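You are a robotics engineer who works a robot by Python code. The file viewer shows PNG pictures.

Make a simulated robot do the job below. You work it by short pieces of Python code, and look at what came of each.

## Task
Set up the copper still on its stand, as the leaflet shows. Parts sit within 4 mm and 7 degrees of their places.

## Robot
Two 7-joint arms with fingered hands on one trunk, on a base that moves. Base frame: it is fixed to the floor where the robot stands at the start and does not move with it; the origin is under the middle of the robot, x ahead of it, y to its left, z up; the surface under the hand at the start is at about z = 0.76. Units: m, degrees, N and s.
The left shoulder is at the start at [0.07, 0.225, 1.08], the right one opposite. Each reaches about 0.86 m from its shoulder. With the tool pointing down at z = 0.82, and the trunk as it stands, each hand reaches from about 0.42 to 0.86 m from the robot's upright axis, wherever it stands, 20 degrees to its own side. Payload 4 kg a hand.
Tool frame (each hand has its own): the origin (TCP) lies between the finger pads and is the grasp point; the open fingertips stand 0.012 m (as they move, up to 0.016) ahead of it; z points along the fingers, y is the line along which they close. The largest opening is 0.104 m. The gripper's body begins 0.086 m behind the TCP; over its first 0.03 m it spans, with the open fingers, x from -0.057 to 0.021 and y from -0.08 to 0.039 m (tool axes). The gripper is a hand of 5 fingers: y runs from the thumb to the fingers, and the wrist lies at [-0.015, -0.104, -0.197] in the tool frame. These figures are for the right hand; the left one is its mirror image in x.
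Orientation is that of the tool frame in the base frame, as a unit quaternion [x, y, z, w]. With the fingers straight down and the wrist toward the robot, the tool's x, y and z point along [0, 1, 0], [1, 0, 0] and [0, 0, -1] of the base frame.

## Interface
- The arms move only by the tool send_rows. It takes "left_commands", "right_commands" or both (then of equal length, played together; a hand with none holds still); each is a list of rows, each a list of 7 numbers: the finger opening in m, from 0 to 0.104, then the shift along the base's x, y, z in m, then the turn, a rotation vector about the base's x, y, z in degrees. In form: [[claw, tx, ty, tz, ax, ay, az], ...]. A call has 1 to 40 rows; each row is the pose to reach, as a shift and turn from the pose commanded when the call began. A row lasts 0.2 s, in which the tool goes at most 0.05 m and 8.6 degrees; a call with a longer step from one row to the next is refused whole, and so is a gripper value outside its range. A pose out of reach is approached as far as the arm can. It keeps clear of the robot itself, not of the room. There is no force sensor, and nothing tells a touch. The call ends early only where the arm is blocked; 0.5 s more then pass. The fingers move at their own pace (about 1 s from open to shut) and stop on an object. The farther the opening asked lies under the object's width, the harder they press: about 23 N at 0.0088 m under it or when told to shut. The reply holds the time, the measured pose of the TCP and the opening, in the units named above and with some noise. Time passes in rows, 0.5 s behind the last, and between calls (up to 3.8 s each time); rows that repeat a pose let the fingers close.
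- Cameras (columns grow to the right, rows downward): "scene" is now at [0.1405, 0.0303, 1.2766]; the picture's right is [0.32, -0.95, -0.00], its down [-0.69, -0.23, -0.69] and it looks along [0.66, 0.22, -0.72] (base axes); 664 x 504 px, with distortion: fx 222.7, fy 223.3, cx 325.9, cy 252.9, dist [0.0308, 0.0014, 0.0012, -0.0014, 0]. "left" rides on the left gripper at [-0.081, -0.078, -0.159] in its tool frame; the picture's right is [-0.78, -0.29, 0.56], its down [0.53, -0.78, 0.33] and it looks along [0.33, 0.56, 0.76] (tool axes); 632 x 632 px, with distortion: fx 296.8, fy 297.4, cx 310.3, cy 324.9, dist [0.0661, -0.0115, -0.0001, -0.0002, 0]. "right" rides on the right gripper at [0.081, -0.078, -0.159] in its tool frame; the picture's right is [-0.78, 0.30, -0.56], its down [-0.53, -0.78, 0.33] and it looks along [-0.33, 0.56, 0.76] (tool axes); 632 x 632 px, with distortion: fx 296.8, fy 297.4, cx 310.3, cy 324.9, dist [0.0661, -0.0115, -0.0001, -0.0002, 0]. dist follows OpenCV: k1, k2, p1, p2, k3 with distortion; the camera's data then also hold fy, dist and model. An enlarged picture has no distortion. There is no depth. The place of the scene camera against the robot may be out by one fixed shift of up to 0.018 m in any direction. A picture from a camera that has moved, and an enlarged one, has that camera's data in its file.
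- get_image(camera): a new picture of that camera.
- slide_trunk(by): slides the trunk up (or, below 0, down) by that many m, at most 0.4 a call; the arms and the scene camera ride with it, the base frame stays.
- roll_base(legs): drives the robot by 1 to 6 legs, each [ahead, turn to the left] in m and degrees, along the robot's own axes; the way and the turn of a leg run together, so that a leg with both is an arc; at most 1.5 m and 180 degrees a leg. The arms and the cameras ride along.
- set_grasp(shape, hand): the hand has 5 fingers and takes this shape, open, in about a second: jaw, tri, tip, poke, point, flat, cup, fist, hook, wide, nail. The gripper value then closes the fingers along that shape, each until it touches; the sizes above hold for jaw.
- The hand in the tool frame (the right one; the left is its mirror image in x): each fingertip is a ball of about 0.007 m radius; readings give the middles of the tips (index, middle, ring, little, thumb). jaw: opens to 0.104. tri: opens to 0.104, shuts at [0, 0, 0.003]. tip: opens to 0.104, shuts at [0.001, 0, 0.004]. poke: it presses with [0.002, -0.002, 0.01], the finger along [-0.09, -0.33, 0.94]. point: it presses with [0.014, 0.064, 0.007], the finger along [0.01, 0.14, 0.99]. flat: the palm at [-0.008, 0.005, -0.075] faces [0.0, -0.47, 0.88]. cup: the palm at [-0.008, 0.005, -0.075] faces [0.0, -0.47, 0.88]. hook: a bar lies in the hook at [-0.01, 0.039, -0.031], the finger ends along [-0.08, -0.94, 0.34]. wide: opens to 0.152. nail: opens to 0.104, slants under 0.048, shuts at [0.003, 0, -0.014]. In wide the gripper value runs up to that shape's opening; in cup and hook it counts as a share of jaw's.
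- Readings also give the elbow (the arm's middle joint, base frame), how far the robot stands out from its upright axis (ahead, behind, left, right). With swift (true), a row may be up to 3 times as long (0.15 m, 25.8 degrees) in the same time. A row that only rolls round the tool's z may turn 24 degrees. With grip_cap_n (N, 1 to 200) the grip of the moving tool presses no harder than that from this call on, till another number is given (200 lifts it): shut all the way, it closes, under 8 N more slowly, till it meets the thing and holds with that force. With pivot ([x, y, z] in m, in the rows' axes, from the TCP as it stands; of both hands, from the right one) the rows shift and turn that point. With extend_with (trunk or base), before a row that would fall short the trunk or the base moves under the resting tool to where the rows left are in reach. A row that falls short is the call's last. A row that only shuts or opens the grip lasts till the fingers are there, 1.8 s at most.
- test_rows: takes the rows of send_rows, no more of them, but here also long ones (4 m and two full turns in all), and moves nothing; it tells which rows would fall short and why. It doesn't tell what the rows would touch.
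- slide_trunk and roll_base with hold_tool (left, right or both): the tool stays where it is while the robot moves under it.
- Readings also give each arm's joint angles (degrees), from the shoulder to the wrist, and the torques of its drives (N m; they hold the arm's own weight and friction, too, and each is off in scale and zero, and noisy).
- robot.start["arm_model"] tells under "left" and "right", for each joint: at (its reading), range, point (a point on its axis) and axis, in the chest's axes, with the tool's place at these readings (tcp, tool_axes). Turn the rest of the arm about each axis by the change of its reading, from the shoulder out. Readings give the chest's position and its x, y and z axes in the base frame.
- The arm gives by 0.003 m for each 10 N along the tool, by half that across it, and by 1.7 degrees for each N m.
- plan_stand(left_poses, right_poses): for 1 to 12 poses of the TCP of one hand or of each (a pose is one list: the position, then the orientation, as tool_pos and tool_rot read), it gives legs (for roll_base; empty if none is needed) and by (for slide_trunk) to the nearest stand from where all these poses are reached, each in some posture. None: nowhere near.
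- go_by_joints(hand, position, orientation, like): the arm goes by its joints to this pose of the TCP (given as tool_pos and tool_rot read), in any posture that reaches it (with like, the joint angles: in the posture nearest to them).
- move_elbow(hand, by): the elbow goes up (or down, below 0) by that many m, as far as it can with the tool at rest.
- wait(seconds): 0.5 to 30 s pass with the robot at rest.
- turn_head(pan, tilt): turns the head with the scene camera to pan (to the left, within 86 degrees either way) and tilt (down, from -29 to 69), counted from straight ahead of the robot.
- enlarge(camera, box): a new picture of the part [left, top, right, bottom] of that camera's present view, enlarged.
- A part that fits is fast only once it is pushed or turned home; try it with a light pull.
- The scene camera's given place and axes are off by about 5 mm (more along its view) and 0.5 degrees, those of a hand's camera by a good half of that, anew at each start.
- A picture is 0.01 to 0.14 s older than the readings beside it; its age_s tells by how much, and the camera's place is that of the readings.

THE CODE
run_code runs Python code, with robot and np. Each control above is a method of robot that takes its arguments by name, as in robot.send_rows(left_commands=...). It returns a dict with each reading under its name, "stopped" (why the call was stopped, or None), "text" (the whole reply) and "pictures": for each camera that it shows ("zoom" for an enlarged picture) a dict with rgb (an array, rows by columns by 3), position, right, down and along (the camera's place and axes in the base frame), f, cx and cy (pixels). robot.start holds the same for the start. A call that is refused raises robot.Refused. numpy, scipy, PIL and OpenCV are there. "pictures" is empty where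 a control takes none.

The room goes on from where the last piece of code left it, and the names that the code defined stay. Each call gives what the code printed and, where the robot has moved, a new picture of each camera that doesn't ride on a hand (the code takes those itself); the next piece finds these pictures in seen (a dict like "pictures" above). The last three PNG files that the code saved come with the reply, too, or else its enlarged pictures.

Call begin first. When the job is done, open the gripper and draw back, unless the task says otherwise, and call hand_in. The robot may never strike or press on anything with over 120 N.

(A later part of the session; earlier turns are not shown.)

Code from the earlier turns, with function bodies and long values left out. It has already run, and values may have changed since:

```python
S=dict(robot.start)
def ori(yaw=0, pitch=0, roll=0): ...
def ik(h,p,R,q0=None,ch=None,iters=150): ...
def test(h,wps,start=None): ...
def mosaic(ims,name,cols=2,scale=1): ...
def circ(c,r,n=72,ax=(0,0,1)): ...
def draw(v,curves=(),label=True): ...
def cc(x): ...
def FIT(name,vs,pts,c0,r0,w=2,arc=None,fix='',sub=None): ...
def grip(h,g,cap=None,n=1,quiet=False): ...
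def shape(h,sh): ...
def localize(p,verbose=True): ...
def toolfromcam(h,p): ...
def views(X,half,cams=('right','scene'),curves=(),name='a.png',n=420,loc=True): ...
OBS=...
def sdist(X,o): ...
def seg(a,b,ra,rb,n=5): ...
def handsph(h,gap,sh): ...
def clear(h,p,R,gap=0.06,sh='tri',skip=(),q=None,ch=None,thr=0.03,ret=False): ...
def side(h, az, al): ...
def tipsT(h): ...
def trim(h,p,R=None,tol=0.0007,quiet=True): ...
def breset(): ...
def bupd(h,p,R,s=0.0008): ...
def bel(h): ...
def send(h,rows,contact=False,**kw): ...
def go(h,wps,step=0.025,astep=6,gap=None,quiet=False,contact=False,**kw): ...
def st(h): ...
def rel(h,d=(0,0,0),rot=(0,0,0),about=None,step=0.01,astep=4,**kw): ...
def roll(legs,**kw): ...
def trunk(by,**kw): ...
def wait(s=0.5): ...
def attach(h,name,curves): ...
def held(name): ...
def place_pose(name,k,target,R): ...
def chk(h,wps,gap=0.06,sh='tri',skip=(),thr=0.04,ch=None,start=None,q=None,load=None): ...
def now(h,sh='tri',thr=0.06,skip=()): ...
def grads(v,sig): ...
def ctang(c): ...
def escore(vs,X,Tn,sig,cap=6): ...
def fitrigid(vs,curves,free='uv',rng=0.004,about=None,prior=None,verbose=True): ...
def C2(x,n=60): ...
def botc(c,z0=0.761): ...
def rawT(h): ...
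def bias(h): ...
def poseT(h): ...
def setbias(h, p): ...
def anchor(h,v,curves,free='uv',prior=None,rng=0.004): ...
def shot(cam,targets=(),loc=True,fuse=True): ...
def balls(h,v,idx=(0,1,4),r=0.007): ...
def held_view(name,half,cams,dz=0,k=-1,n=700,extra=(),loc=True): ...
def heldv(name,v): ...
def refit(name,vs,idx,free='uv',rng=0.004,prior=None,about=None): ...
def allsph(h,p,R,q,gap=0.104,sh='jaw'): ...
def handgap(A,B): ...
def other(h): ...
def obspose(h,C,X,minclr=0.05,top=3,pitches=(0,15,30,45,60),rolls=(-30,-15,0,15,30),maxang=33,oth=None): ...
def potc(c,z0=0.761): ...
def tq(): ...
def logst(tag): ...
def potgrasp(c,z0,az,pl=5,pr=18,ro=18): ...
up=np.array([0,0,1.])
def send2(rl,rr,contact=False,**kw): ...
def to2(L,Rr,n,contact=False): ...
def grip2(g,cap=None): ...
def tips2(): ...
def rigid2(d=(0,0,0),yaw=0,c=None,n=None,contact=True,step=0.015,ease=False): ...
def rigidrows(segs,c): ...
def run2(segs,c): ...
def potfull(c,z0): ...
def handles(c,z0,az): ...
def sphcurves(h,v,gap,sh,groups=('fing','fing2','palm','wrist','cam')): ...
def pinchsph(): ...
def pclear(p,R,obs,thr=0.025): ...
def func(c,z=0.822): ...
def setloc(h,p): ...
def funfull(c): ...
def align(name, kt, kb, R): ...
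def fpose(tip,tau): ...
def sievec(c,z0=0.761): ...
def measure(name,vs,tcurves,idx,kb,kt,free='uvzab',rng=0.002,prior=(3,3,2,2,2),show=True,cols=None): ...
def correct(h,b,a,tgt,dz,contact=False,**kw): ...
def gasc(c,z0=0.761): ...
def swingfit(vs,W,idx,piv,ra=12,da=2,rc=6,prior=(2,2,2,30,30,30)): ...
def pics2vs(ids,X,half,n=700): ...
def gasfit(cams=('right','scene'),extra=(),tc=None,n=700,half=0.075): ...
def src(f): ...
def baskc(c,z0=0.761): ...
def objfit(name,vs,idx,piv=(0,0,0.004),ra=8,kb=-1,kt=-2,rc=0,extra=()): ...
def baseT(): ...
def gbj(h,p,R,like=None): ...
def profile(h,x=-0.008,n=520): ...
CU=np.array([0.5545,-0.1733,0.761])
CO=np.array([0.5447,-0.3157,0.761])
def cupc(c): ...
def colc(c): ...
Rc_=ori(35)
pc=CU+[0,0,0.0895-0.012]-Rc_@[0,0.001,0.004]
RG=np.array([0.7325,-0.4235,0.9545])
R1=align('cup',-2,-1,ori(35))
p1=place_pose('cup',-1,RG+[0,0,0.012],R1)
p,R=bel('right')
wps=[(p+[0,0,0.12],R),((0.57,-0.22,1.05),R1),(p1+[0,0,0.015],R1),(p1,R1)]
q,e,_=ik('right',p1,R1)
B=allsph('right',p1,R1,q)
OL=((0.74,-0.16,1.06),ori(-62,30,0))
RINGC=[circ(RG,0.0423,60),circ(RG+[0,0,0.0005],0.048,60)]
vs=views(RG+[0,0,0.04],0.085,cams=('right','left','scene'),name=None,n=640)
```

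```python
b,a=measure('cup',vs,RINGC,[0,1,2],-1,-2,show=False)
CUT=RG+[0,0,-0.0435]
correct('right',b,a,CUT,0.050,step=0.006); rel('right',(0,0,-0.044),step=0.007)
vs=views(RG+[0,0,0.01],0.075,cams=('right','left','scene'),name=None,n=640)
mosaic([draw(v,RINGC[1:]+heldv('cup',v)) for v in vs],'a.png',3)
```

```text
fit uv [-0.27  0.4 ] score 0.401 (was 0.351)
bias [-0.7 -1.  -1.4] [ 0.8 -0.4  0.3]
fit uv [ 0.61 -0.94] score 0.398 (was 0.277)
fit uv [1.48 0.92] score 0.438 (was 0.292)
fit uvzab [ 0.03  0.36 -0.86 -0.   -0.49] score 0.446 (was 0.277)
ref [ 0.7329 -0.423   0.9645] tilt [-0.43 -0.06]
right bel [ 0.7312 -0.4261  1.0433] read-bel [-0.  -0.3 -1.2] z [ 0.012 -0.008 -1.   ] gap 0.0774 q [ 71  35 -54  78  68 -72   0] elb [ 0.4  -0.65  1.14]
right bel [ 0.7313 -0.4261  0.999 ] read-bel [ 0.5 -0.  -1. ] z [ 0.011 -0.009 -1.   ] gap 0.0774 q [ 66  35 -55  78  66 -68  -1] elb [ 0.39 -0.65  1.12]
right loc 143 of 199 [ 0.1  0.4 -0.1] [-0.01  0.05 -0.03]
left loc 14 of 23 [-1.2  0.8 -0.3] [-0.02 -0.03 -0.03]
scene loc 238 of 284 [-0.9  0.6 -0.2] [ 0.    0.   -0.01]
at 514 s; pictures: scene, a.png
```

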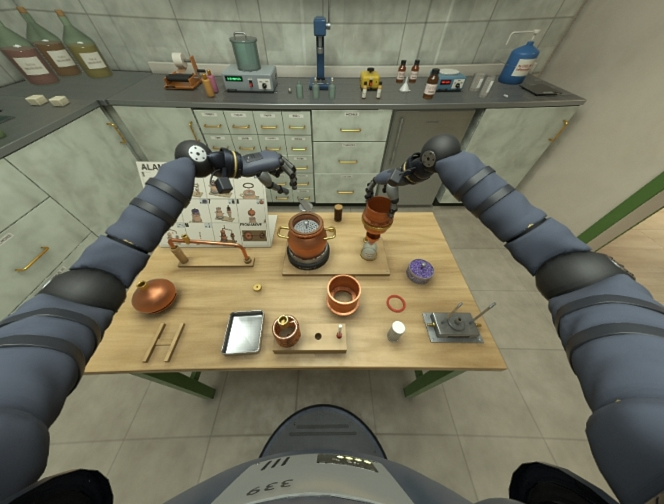

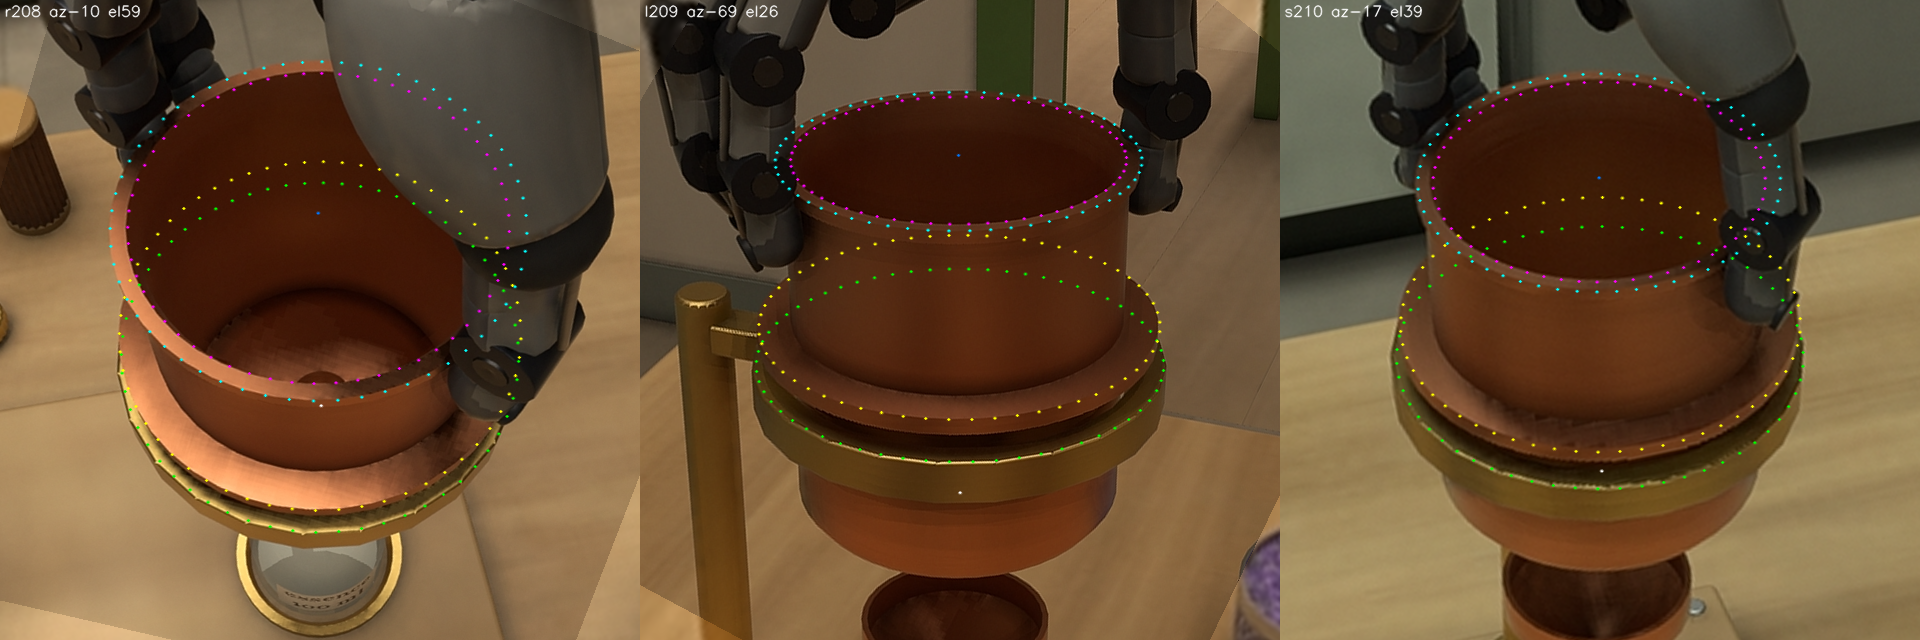

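```python
rel('right',(0,0,-0.0062),step=0.002,contact=True)
v0=views(RG+[0,0,0.005],0.065,cams=('left',),name=None,n=640)
grip('right',0.080); grip('right',0.098)
rel('right',(0,0,0.035),step=0.008)
vs=views(RG+[0,0,0.01],0.075,cams=('right','left','scene'),name=None,n=640)
for v in vs[1:]: anchor('none',v,RINGC[1:],rng=0.002,prior=[2,2])
x,F=fitrigid(vs,cupc(CUT)[:3],'uvzab',0.002,prior=[3,3,3,3,3]); CUPW=[F(c) for c in cupc(CUT)]; print(CUPW[-2],CUPW[-1])
mosaic([draw(v0[0])]+[draw(v,RINGC[1:]+CUPW) for v in vs],'a.png',2)
```

```text
right bel [ 0.7315 -0.426   0.9927] read-bel [-0.1  0.6  0.6] z [ 0.011 -0.011 -1.   ] gap 0.0774 q [ 66  34 -55  78  65 -67  -1] elb [ 0.39 -0.65  1.12]
left few matches 11
gap 0.0799 [[0.0092, 0.0462, 0.004], [-0.009, 0.0463, 0.0046], [-0.0262, -0.0043, -0.0661], [-0.037, -0.0057, -0.0699], [-0.0003, -0.0465, 0.0039]]
gap 0.0964 [[0.0082, 0.0549, 0.0036], [-0.0089, 0.0558, 0.0036], [-0.0236, -0.0079, -0.0559], [-0.0359, -0.0081, -0.0617], [-0.0003, -0.0568, 0.0014]]
right bel [ 0.7313 -0.4262  1.0278] read-bel [-0.9 -0.7  0.5] z [ 0.012 -0.011 -1.   ] gap 0.0964 q [ 69  35 -54  79  66 -71   0] elb [ 0.4  -0.65  1.14]
right loc 177 of 217 [-0.7  0.4  1. ] [0.06 0.01 0.06]
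left loc 14 of 21 [-1.   1.1 -0. ] [ 0.   -0.   -0.02]
scene loc 230 of 279 [-0.9  1.  -0.3] [ 0.01  0.02 -0.  ]
fit uv [0.05 0.03] score 0.422 (was 0.421)
fit uv [0.87 0.01] score 0.445 (was 0.361)
fit uvzab [ 0.45  0.82 -0.6   0.12 -0.09] score 0.546 (was 0.291)
[[ 0.7329 -0.4227  0.9999]] [[ 0.7331 -0.4225  0.9104]]
at 519 s; pictures: scene, a.png
```

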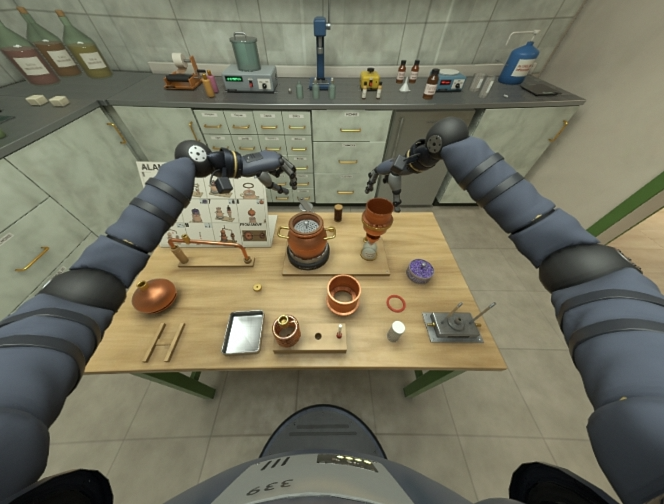

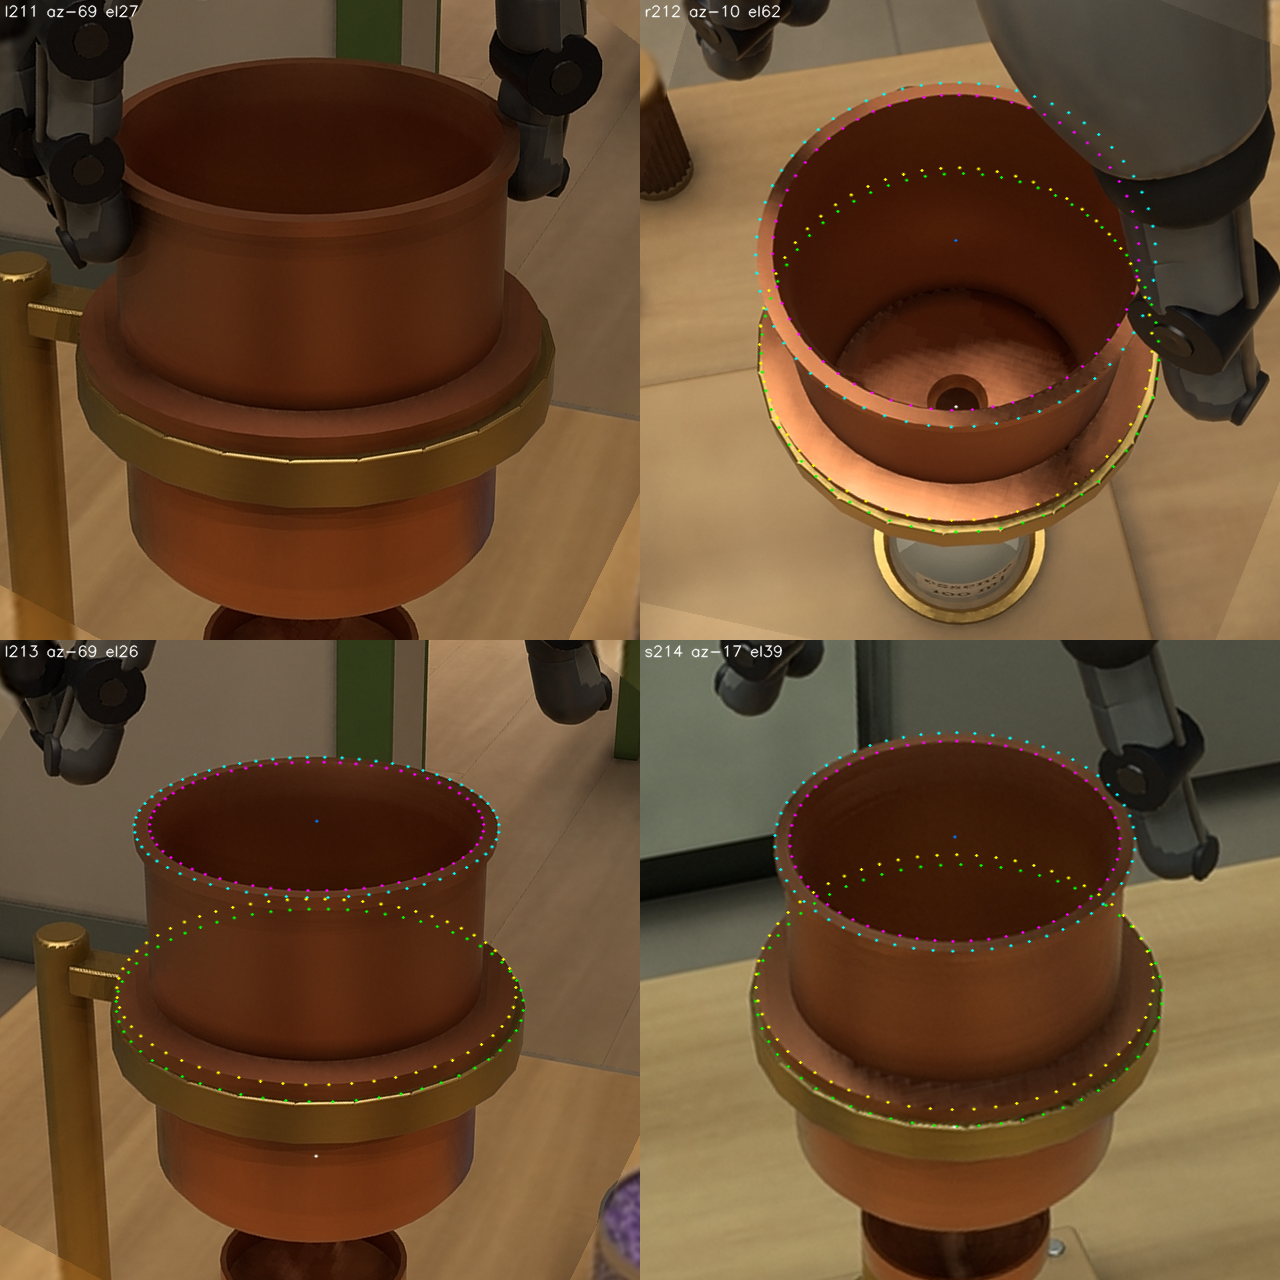

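```python
CUP=np.array([0.733,-0.4226,0.9104]); OBS['cup']=(0.733,-0.4226,0.047,0.91,1.0)
grip('right',0.104)
Rc_=ori(40); pc=CO+[0,0,0.0848-0.006]-Rc_@[0,0.0005,0.003]
OL=((0.62,-0.04,1.0),ori(-65,25,0))
chk('left',[((0.68,-0.08,1.06),OL[1]),OL],0.01,'tri'); 
p,R=bel('right')
wps=[(p+[0,0,0.03],R),((0.60,-0.36,1.05),Rc_),(pc+[0,0,0.10],Rc_),(pc+[0,0,0.025],Rc_),(pc,Rc_)]
chk('right',wps,0.104,'tri',skip=('col',),thr=0.05); print(test('right',wps)[:60])
for w in wps: print(round(handgap(allsph('left',*OL,ik('left',*OL)[0]),allsph('right',*w,ik('right',*w)[0])),3),end=' ')
go('left',[((0.68,-0.08,1.06),OL[1]),OL],step=0.03)
go('right',wps[:4],step=0.025)
vs=views(CO+[0,0,0.07],0.08,cams=('right','left','scene'),name=None,n=640)
anchor('right',vs[0],colc(CO)[:3],rng=0.003)
mosaic([draw(v,colc(CO)+balls('right',v)) for v in vs],'a.png',3)
```

```text
gap 0.0952 [[0.009, 0.0591, 0.0026], [-0.0087, 0.0596, 0.0043], [-0.025, -0.007, -0.0564], [-0.0359, -0.0081, -0.0617], [0.0002, -0.0585, 0.0002]]
rows 8 ik err 0.0000 q [ 34.  48. -23.  95. 100. -64. -49.] []
rows 16 ik err 0.0000 q [ 50.  40. -76. 110.  38. -56.  33.] [(34, 'cup', 'fing2', 0)]
every row is in reach
right fingertips at the last pose, as 
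0.31 0.21 0.184 0.207 0.215 left bel [ 0.6206 -0.0408  1.0001] read-bel [ 0.4 -0.6  0.1] z [ 0.177 -0.385 -0.906] gap 0.0089 q [ 39  53 -33  94 106 -58 -50] elb [0.27 0.23 1.08]
right bel [ 0.544  -0.3169  0.8676] read-bel [-0.2 -0.5 -0.1] z [ 0.002  0.    -1.   ] gap 0.0952 q [ 46  39 -66 113  40 -63  29] elb [ 0.33 -0.67  1.04]
right loc 136 of 187 [1.7 0.6 0.6] [-0.06  0.    0.07]
left loc 94 of 114 [ 0.1  0.2 -0.2] [-0.02 -0.05 -0.06]
scene loc 228 of 268 [-1.1  1.  -0.4] [0.01 0.01 0.  ]
fit uv [-0.3  0. ] score 0.480 (was 0.455)
bias [ 1.7 -0.6  1.4] [ 2.2  1.2 -0.2]
at 538 s; pictures: scene, a.png
```

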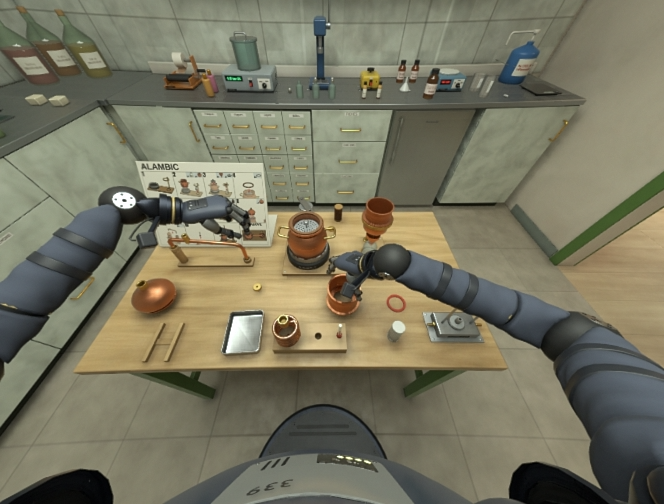

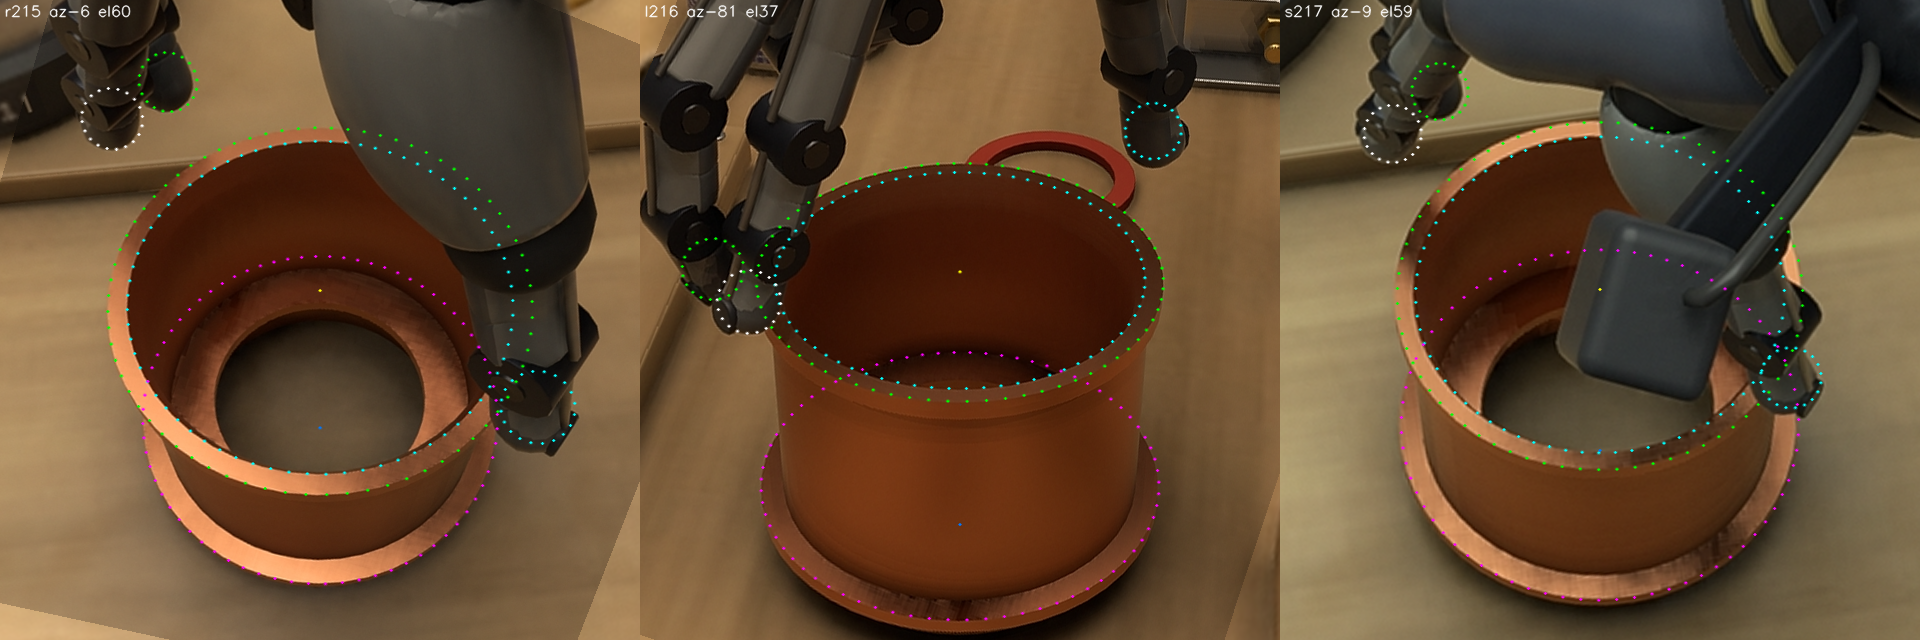

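```python
grip('right',0.104,n=2)
go('right',[(pc+[0,0,0.010],Rc_)],step=0.006); go('right',[(pc,Rc_)],step=0.003,contact=True)
vs=views(CO+[0,0,0.07],0.08,cams=('right','left','scene'),name=None,n=640)
x,F=fitrigid(vs[1:],colc(CO)[:3],'uv',0.002)
mosaic([draw(v,colc(CO)+balls('right',v)) for v in vs],'a.png',3)
```

```text
gap 0.0952 [[0.009, 0.0591, 0.0026], [-0.0087, 0.0596, 0.0043], [-0.0252, -0.0071, -0.0548], [-0.0359, -0.0081, -0.0617], [0.0002, -0.0585, 0.0002]]
right bel [ 0.5443 -0.3157  0.8528] read-bel [ 0.1  1.7 -0. ] z [-0.003 -0.    -1.   ] gap 0.0952 q [ 44  38 -67 112  39 -62  28] elb [ 0.33 -0.67  1.03]
right bel [ 0.5443 -0.316   0.8428] read-bel [ 0.2  0.1 -0.5] z [-0. -0. -1.] gap 0.0952 q [ 43  38 -67 111  38 -60  28] elb [ 0.32 -0.67  1.03]
right loc 107 of 154 [-1.2  0.3 -0.1] [ 0.01  0.07 -0.04]
left loc 94 of 113 [-0.1  0.1 -0. ] [-0.01 -0.04 -0.06]
scene loc 230 of 271 [-0.9  0.9 -0.3] [0.01 0.   0.  ]
fit uv [0.07 0.45] score 0.457 (was 0.413)
at 550 s; pictures: scene, a.png
```

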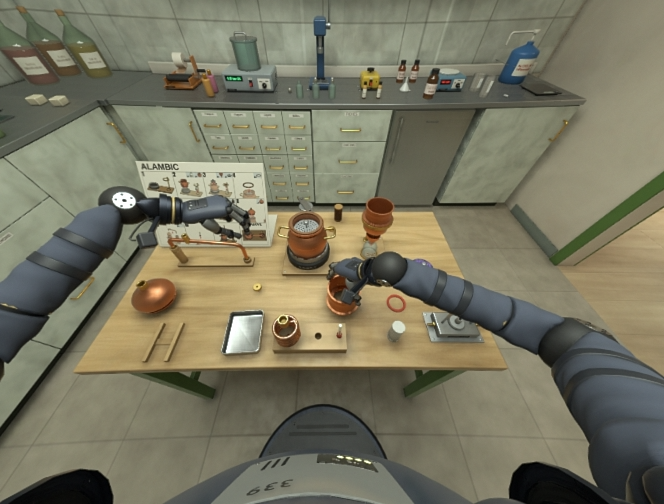

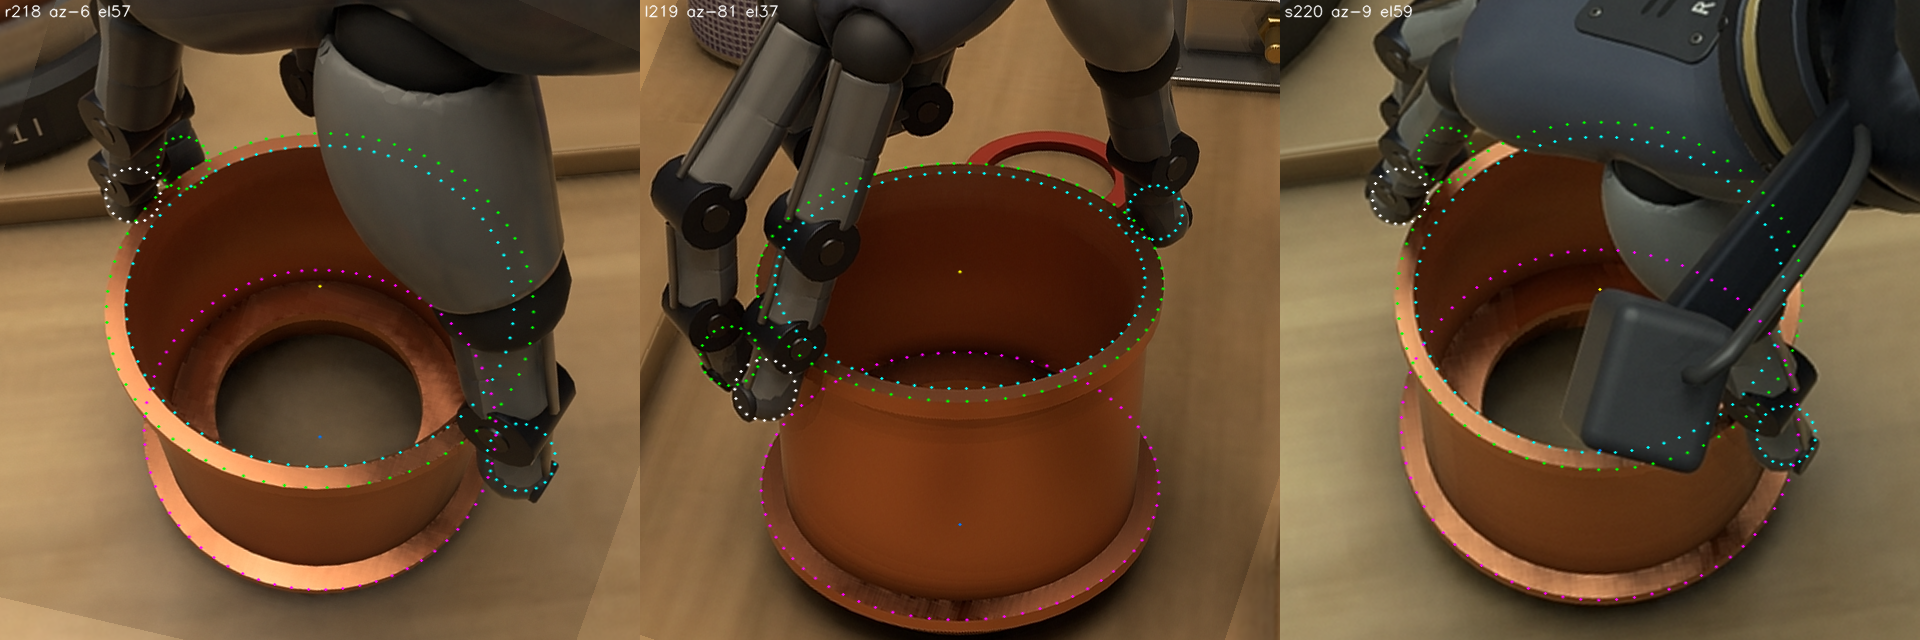

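```python
grip('right',0.085,cap=14); wait(0.5); print(S['right_finger_gap'],S['right_fingertips'])
attach('right','col',colc(CO))
rel('right',(0,0,0.006),step=0.003,contact=True); print(S['right_finger_gap'],S['right_fingertips'])
vs=views(CO+[0,0,0.06],0.08,cams=('right','left','scene'),name=None,n=640)
b,a=objfit('col',vs,[0,1,2],ra=4)
```

```text
gap 0.0902 [[0.0093, 0.0538, 0.0041], [-0.009, 0.0552, 0.0037], [-0.0256, -0.0071, -0.0613], [-0.0361, -0.0078, -0.0663], [0.0002, -0.0533, 0.0016]]
0.0903 [[0.0093, 0.0538, 0.0041], [-0.009, 0.0552, 0.0037], [-0.025, -0.0063, -0.0631], [-0.0368, -0.0075, -0.0688], [0.0002, -0.0533, 0.0016]]
right bel [ 0.544  -0.3158  0.8488] read-bel [ 1.3 -0.2 -0.4] z [-0.004  0.    -1.   ] gap 0.0903 q [ 44  38 -67 111  38 -60  28] elb [ 0.33 -0.67  1.04]
0.0903 [[0.0086, 0.0526, 0.004], [-0.009, 0.0552, 0.0037], [-0.025, -0.005, -0.0648], [-0.0378, -0.0054, -0.0709], [0.0004, -0.0546, 0.0022]]
right loc 111 of 154 [-0.1  0.1 -0.8] [ 0.02 -0.09  0.06]
left loc 84 of 99 [-0.   0.1  0. ] [-0.01 -0.05 -0.07]
scene loc 223 of 273 [-1.   0.9 -0.6] [0.02 0.01 0.  ]
swing score 0.430 pivot shift [ 0.8  1.  -0.5]
554.3 bottom [ 0.5451 -0.3131  0.7654] tilt [ 0.2 -1.1] top in tool [-0.3  1.8 -2.5] gap 0.0903
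at 554 s; pictures: scene, a.png
```

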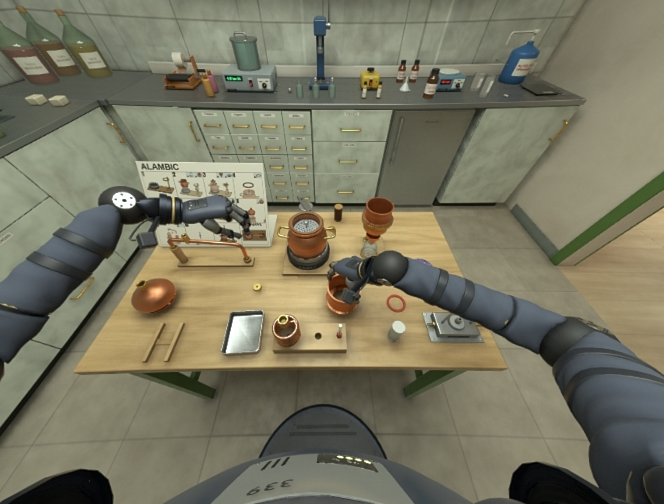

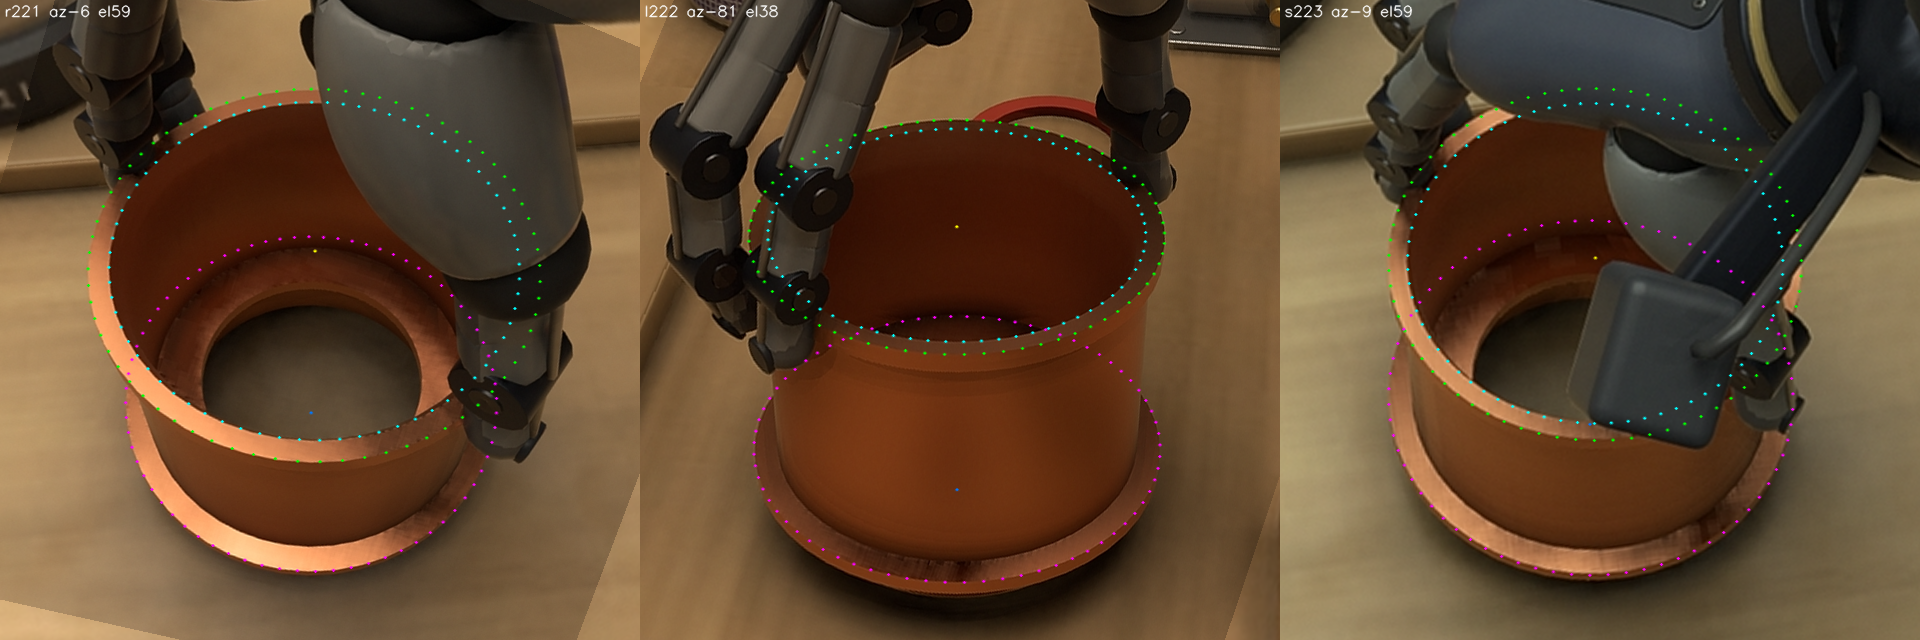

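```python
wait(4)
rel('right',(0,0,0.008),step=0.008,contact=True,quiet=True); rel('right',(0,0,-0.008),step=0.008,contact=True,quiet=True)
wait(3); print(S['right_finger_gap'],S['right_fingertips'])
vs=views(CO+[0,0,0.06],0.08,cams=('right','left','scene'),name=None,n=640)
b,a=objfit('col',vs,[0,1,2],ra=2)
```

```text
0.0896 [[0.0086, 0.0526, 0.004], [-0.0086, 0.0553, 0.0037], [-0.0253, -0.0038, -0.0648], [-0.0378, -0.0054, -0.0709], [-0.0003, -0.0543, 0.0017]]
right loc 114 of 165 [ 0.  -0.2  0.3] [0.05 0.02 0.02]
left loc 86 of 109 [-0.   0.  -0.1] [-0.01 -0.04 -0.07]
scene loc 220 of 259 [-1.   1.  -0.3] [0.01 0.02 0.  ]
swing score 0.443 pivot shift [-0.2  0.   0. ]
562.7 bottom [ 0.5456 -0.3132  0.7664] tilt [ 0. -1.] top in tool [-0.2  1.7 -2.5] gap 0.0896
at 563 s; pictures: scene, a.png
```

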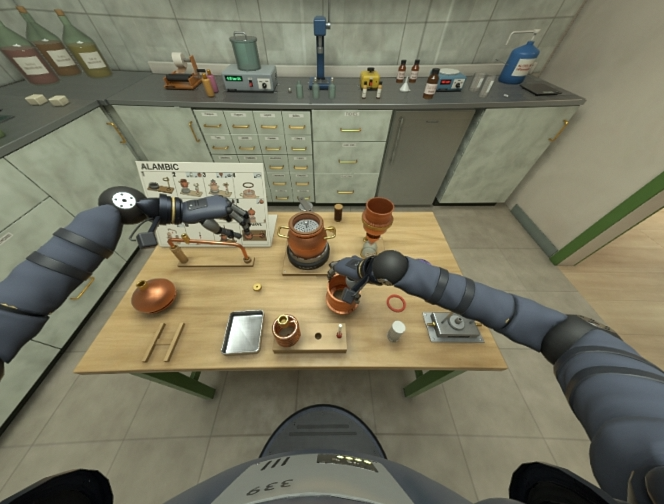

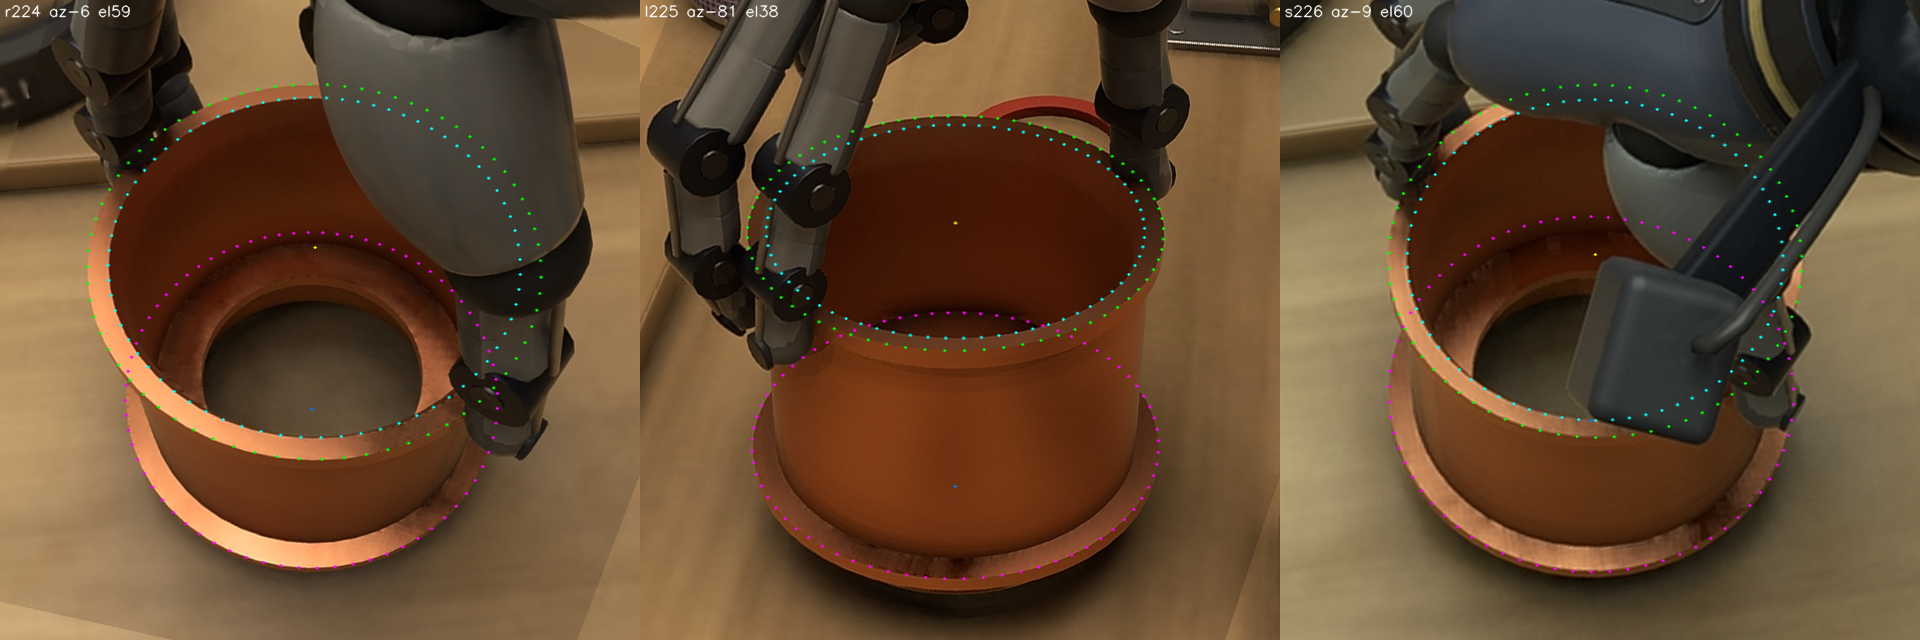

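```python
GN=np.array([0.7353,-0.1988,0.9312]); GASC=[circ(GN,0.0442,60),circ(GN,0.0527,72)]
R1=align('col',-2,-1,ori(40)); p1=place_pose('col',-1,GN+[0,0,0.016],R1); print(p1)
p,R=bel('right')
wps=[(p+[0,0,0.08],R),((0.56,-0.30,1.04),R1),(p1+[0,0,0.012],R1),(p1,R1)]
chk('right',wps,0.095,'tri',skip=('col',),load='col',thr=0.05); print(test('right',wps)[:60])
q,e,_=ik('right',p1,R1); B=allsph('right',p1,R1,q)
for C in [(0.60,0.08,1.06),(0.56,0.06,1.05),(0.66,0.1,1.10),(0.52,0.04,1.02)]:
    print(C); o=obspose('left',C,GN,oth=B,top=2)
```

```text
[ 0.7339 -0.1998  1.0295]
rows 15 ik err 0.0000 q [ 83.   8. -75.  62.  68. -63.  13.] [(10, 'knob', 'LOAD', 14), (15, 'pot', 'LOAD', 14), (32, 'table', 'LOAD', 0), (38, 'block', 'LOAD', 0)]
every row is in reach
right fingertips at the last pose, as 
(0.6, 0.08, 1.06)
(-75, 45, 0) [ 0.72  -0.059  1.003] [ 50.  27. -18.  50. 111. -81. -81.] hand gap 0.052
(-75, 45, 15) [ 0.751 -0.031  1.022] [ 47.  28. -13.  57. 107. -70. -85.] hand gap 0.069
(0.56, 0.06, 1.05)
(-75, 45, 15) [ 0.711 -0.051  1.012] [ 37.  31. -13.  72. 108. -65. -80.] hand gap 0.064
(-60, 45, 15) [ 0.735 -0.008  1.012] [ 33.  35. -12.  78. 104. -51. -73.] hand gap 0.095
(0.66, 0.1, 1.1)
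(-90, 30, 15) [ 0.778 -0.032  1.025] [  79.   18.  -29.    7.  100.  -90. -109.] hand gap 0.059
(-90, 15, 15) [ 0.778 -0.008  0.993] [  76.   21.  -39.   19.   96.  -86. -104.] hand gap 0.079
(0.52, 0.04, 1.02)
(-90, 45, 30) [ 0.667 -0.082  1.006] [ 28.  30. -10.  84. 109. -64. -89.] hand gap 0.072
(-75, 45, 30) [ 0.694 -0.04   1.006] [ 24.  34.  -9.  89. 105. -49. -83.] hand gap 0.084
at 563 s; pictures: scene
```

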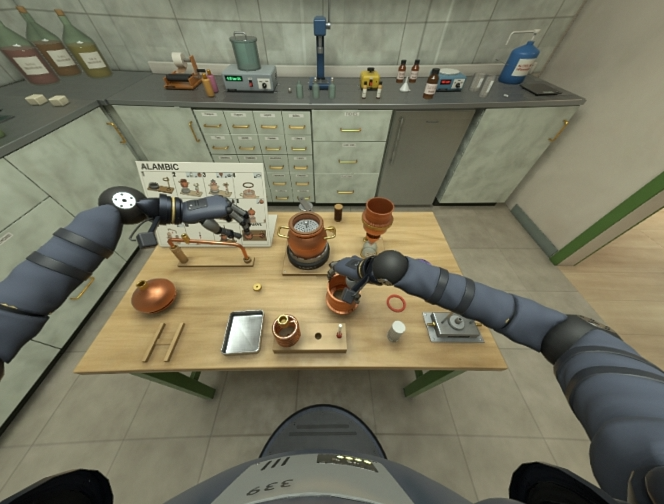

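```python
OL=((0.73,0.0,1.02),ori(-60,45,15))
chk('left',[OL],0.01,'tri',thr=0.07); go('left',[OL],step=0.03)
go('right',wps[:2],step=0.015) and go('right',wps[2:3],step=0.015) and go('right',wps[3:],step=0.006)
OBS.pop('col')
vs=views(GN+[0,0,0.04],0.085,cams=('right','left','scene'),name=None,n=640)
mosaic([draw(v,GASC+heldv('col',v)) for v in vs],'a.png',3); print(S['right_finger_gap'])
```

```text
rows 4 ik err 0.0000 q [ 32.  34.  -8.  79. 101. -53. -71.] []
left bel [ 0.7297 -0.001   1.0204] read-bel [-0.2 -0.7  0.3] z [ 0.568 -0.46  -0.682] gap 0.0089 q [ 34  42 -20  80 113 -45 -74] elb [0.29 0.19 1.03]
right bel [ 0.5604 -0.3009  1.0397] read-bel [ 0.3 -0.7 -0.2] z [-0.002 -0.016 -1.   ] gap 0.0901 q [ 66  34 -59 116  58 -83  31] elb [ 0.39 -0.64  1.12]
right bel [ 0.7328 -0.2     1.0415] read-bel [-0.6 -0.1 -0. ] z [ 0.002 -0.015 -1.   ] gap 0.09 q [ 76   6 -61  63  57 -71  10] elb [ 0.45 -0.49  1.16]
right bel [ 0.7344 -0.1993  1.0302] read-bel [0.8 0.7 1.1] z [ 0.002 -0.017 -1.   ] gap 0.09 q [ 75   6 -61  62  57 -70   9] elb [ 0.45 -0.49  1.15]
right loc 235 of 296 [-1.3 -0.1  0.8] [-0.02 -0.09 -0.1 ]
left loc 89 of 101 [-2.   0.4 -0.1] [-0.03 -0.01  0.06]
scene loc 208 of 258 [-0.9  1.1 -0.5] [0.01 0.01 0.  ]
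0.09
at 572 s; pictures: scene, a.png
```

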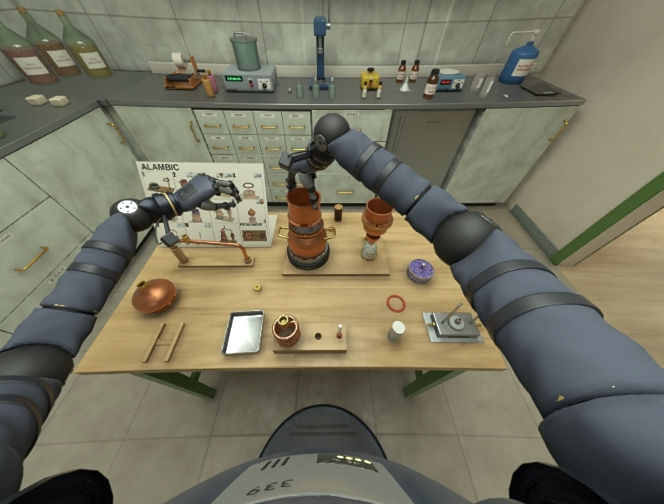

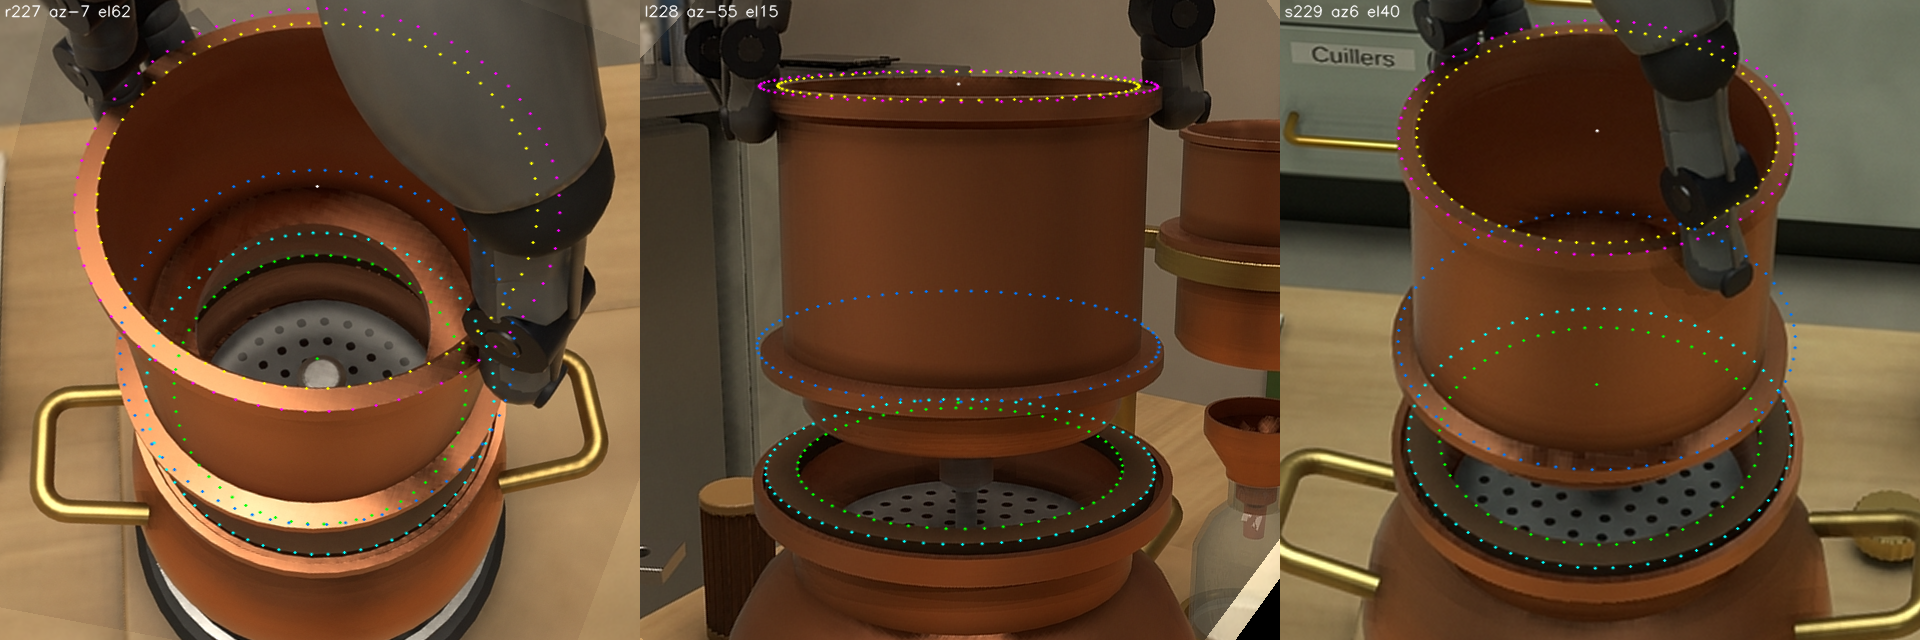

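```python
GA=[circ(GN,0.0527,72),circ([0.7346,-0.1985,0.9292],0.0569,72)]
b,a=measure('col',vs,GA,[0,1,2],-1,-2,show=False)
CT0=np.array([0.7345,-0.1987,0.9312])
correct('right',b,a,CT0,0.003,step=0.004)
vs=views(GN+[0,0,0.035],0.08,cams=('right','left','scene'),name=None,n=640)
mosaic([draw(v,GA+heldv('col',v)) for v in vs],'a.png',3); print(S['right_finger_gap'])
```

```text
fit uv [0.11 0.01] score 0.413 (was 0.407)
bias [-1.1 -0.5  1.1] [-1.2 -0.4 -0.2]
fit uv [ 0.06 -0.6 ] score 0.509 (was 0.457)
fit uv [1.04 0.53] score 0.438 (was 0.314)
fit uvzab [-0.1  -0.21 -0.8   1.19  0.83] score 0.493 (was 0.277)
ref [ 0.7331 -0.1964  0.9478] tilt [ 0.86 -1.34]
right bel [ 0.7331 -0.1995  1.0173] read-bel [-0.4  0.2  0.2] z [ 0.019 -0.039 -0.999] gap 0.091 q [ 74   6 -62  63  55 -69  10] elb [ 0.45 -0.49  1.15]
right loc 251 of 308 [ 0.8 -0.5 -0.3] [-0.01 -0.08 -0.05]
left loc 84 of 98 [-1.1  0.1  0.1] [-0.05 -0.    0.04]
scene loc 219 of 273 [-0.8  1.3 -0.6] [0.01 0.01 0.  ]
0.091
at 573 s; pictures: scene, a.png
```

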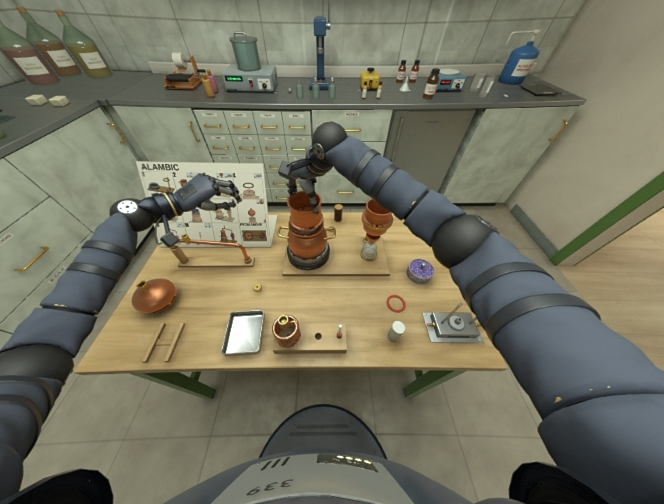

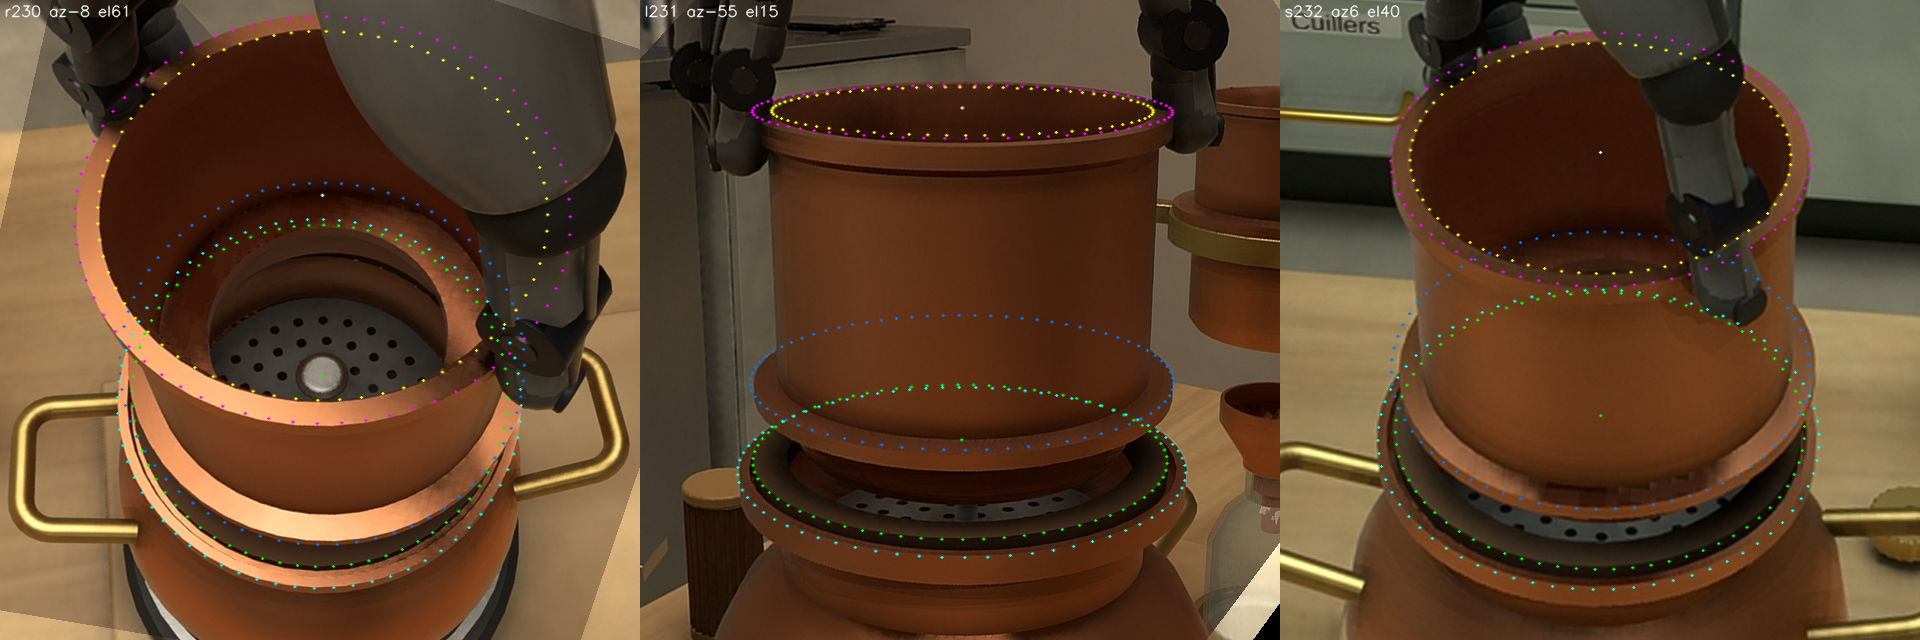

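```python
b,a=measure('col',vs,GA,[0,1,2],-1,-2,show=False,prior=(3,3,2,3,3))
correct('right',b,up,CT0,0.002,step=0.004)
vs=views(GN+[0,0,0.035],0.08,cams=('right','left','scene'),name=None,n=640)
b,a=measure('col',vs,GA,[0,1,2],-1,-2,show=True,prior=(3,3,2,3,3))
```

```text
fit uv [0.21 0.02] score 0.432 (was 0.427)
bias [-1.  -0.  -0.6] [-0.2 -1.3 -0.1]
fit uv [ 0.23 -0.76] score 0.413 (was 0.349)
fit uv [0.96 0.52] score 0.444 (was 0.298)
fit uvzab [-0.02 -0.07 -0.33 -1.27 -0.83] score 0.506 (was 0.325)
ref [ 0.7363 -0.2013  0.9336] tilt [-0.96  1.31]
right bel [ 0.7319 -0.1975  1.0166] read-bel [ 0.7  0.1 -0. ] z [ 0.02  -0.039 -0.999] gap 0.091 q [ 74   5 -62  63  55 -69  10] elb [ 0.45 -0.49  1.15]
right loc 251 of 308 [ 0.3 -0.3  0. ] [0.03 0.1  0.08]
left loc 83 of 101 [-1.1  0.1 -0.1] [-0.03 -0.03  0.06]
scene loc 222 of 267 [-0.7  1.1 -0.4] [0.   0.01 0.  ]
fit uv [-0.75  0.15] score 0.391 (was 0.423)
bias [ 0.4 -0.8  0.5] [-0.  -1.3 -0.2]
fit uv [ 0.04 -0.63] score 0.406 (was 0.342)
fit uv [1.06 0.64] score 0.441 (was 0.283)
fit uvzab [-0.46 -0.1   0.03  0.09  0.19] score 0.451 (was 0.413)
ref [ 0.7352 -0.1991  0.9333] tilt [-0.79  1.2 ]
at 574 s; pictures: scene, a.png
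```

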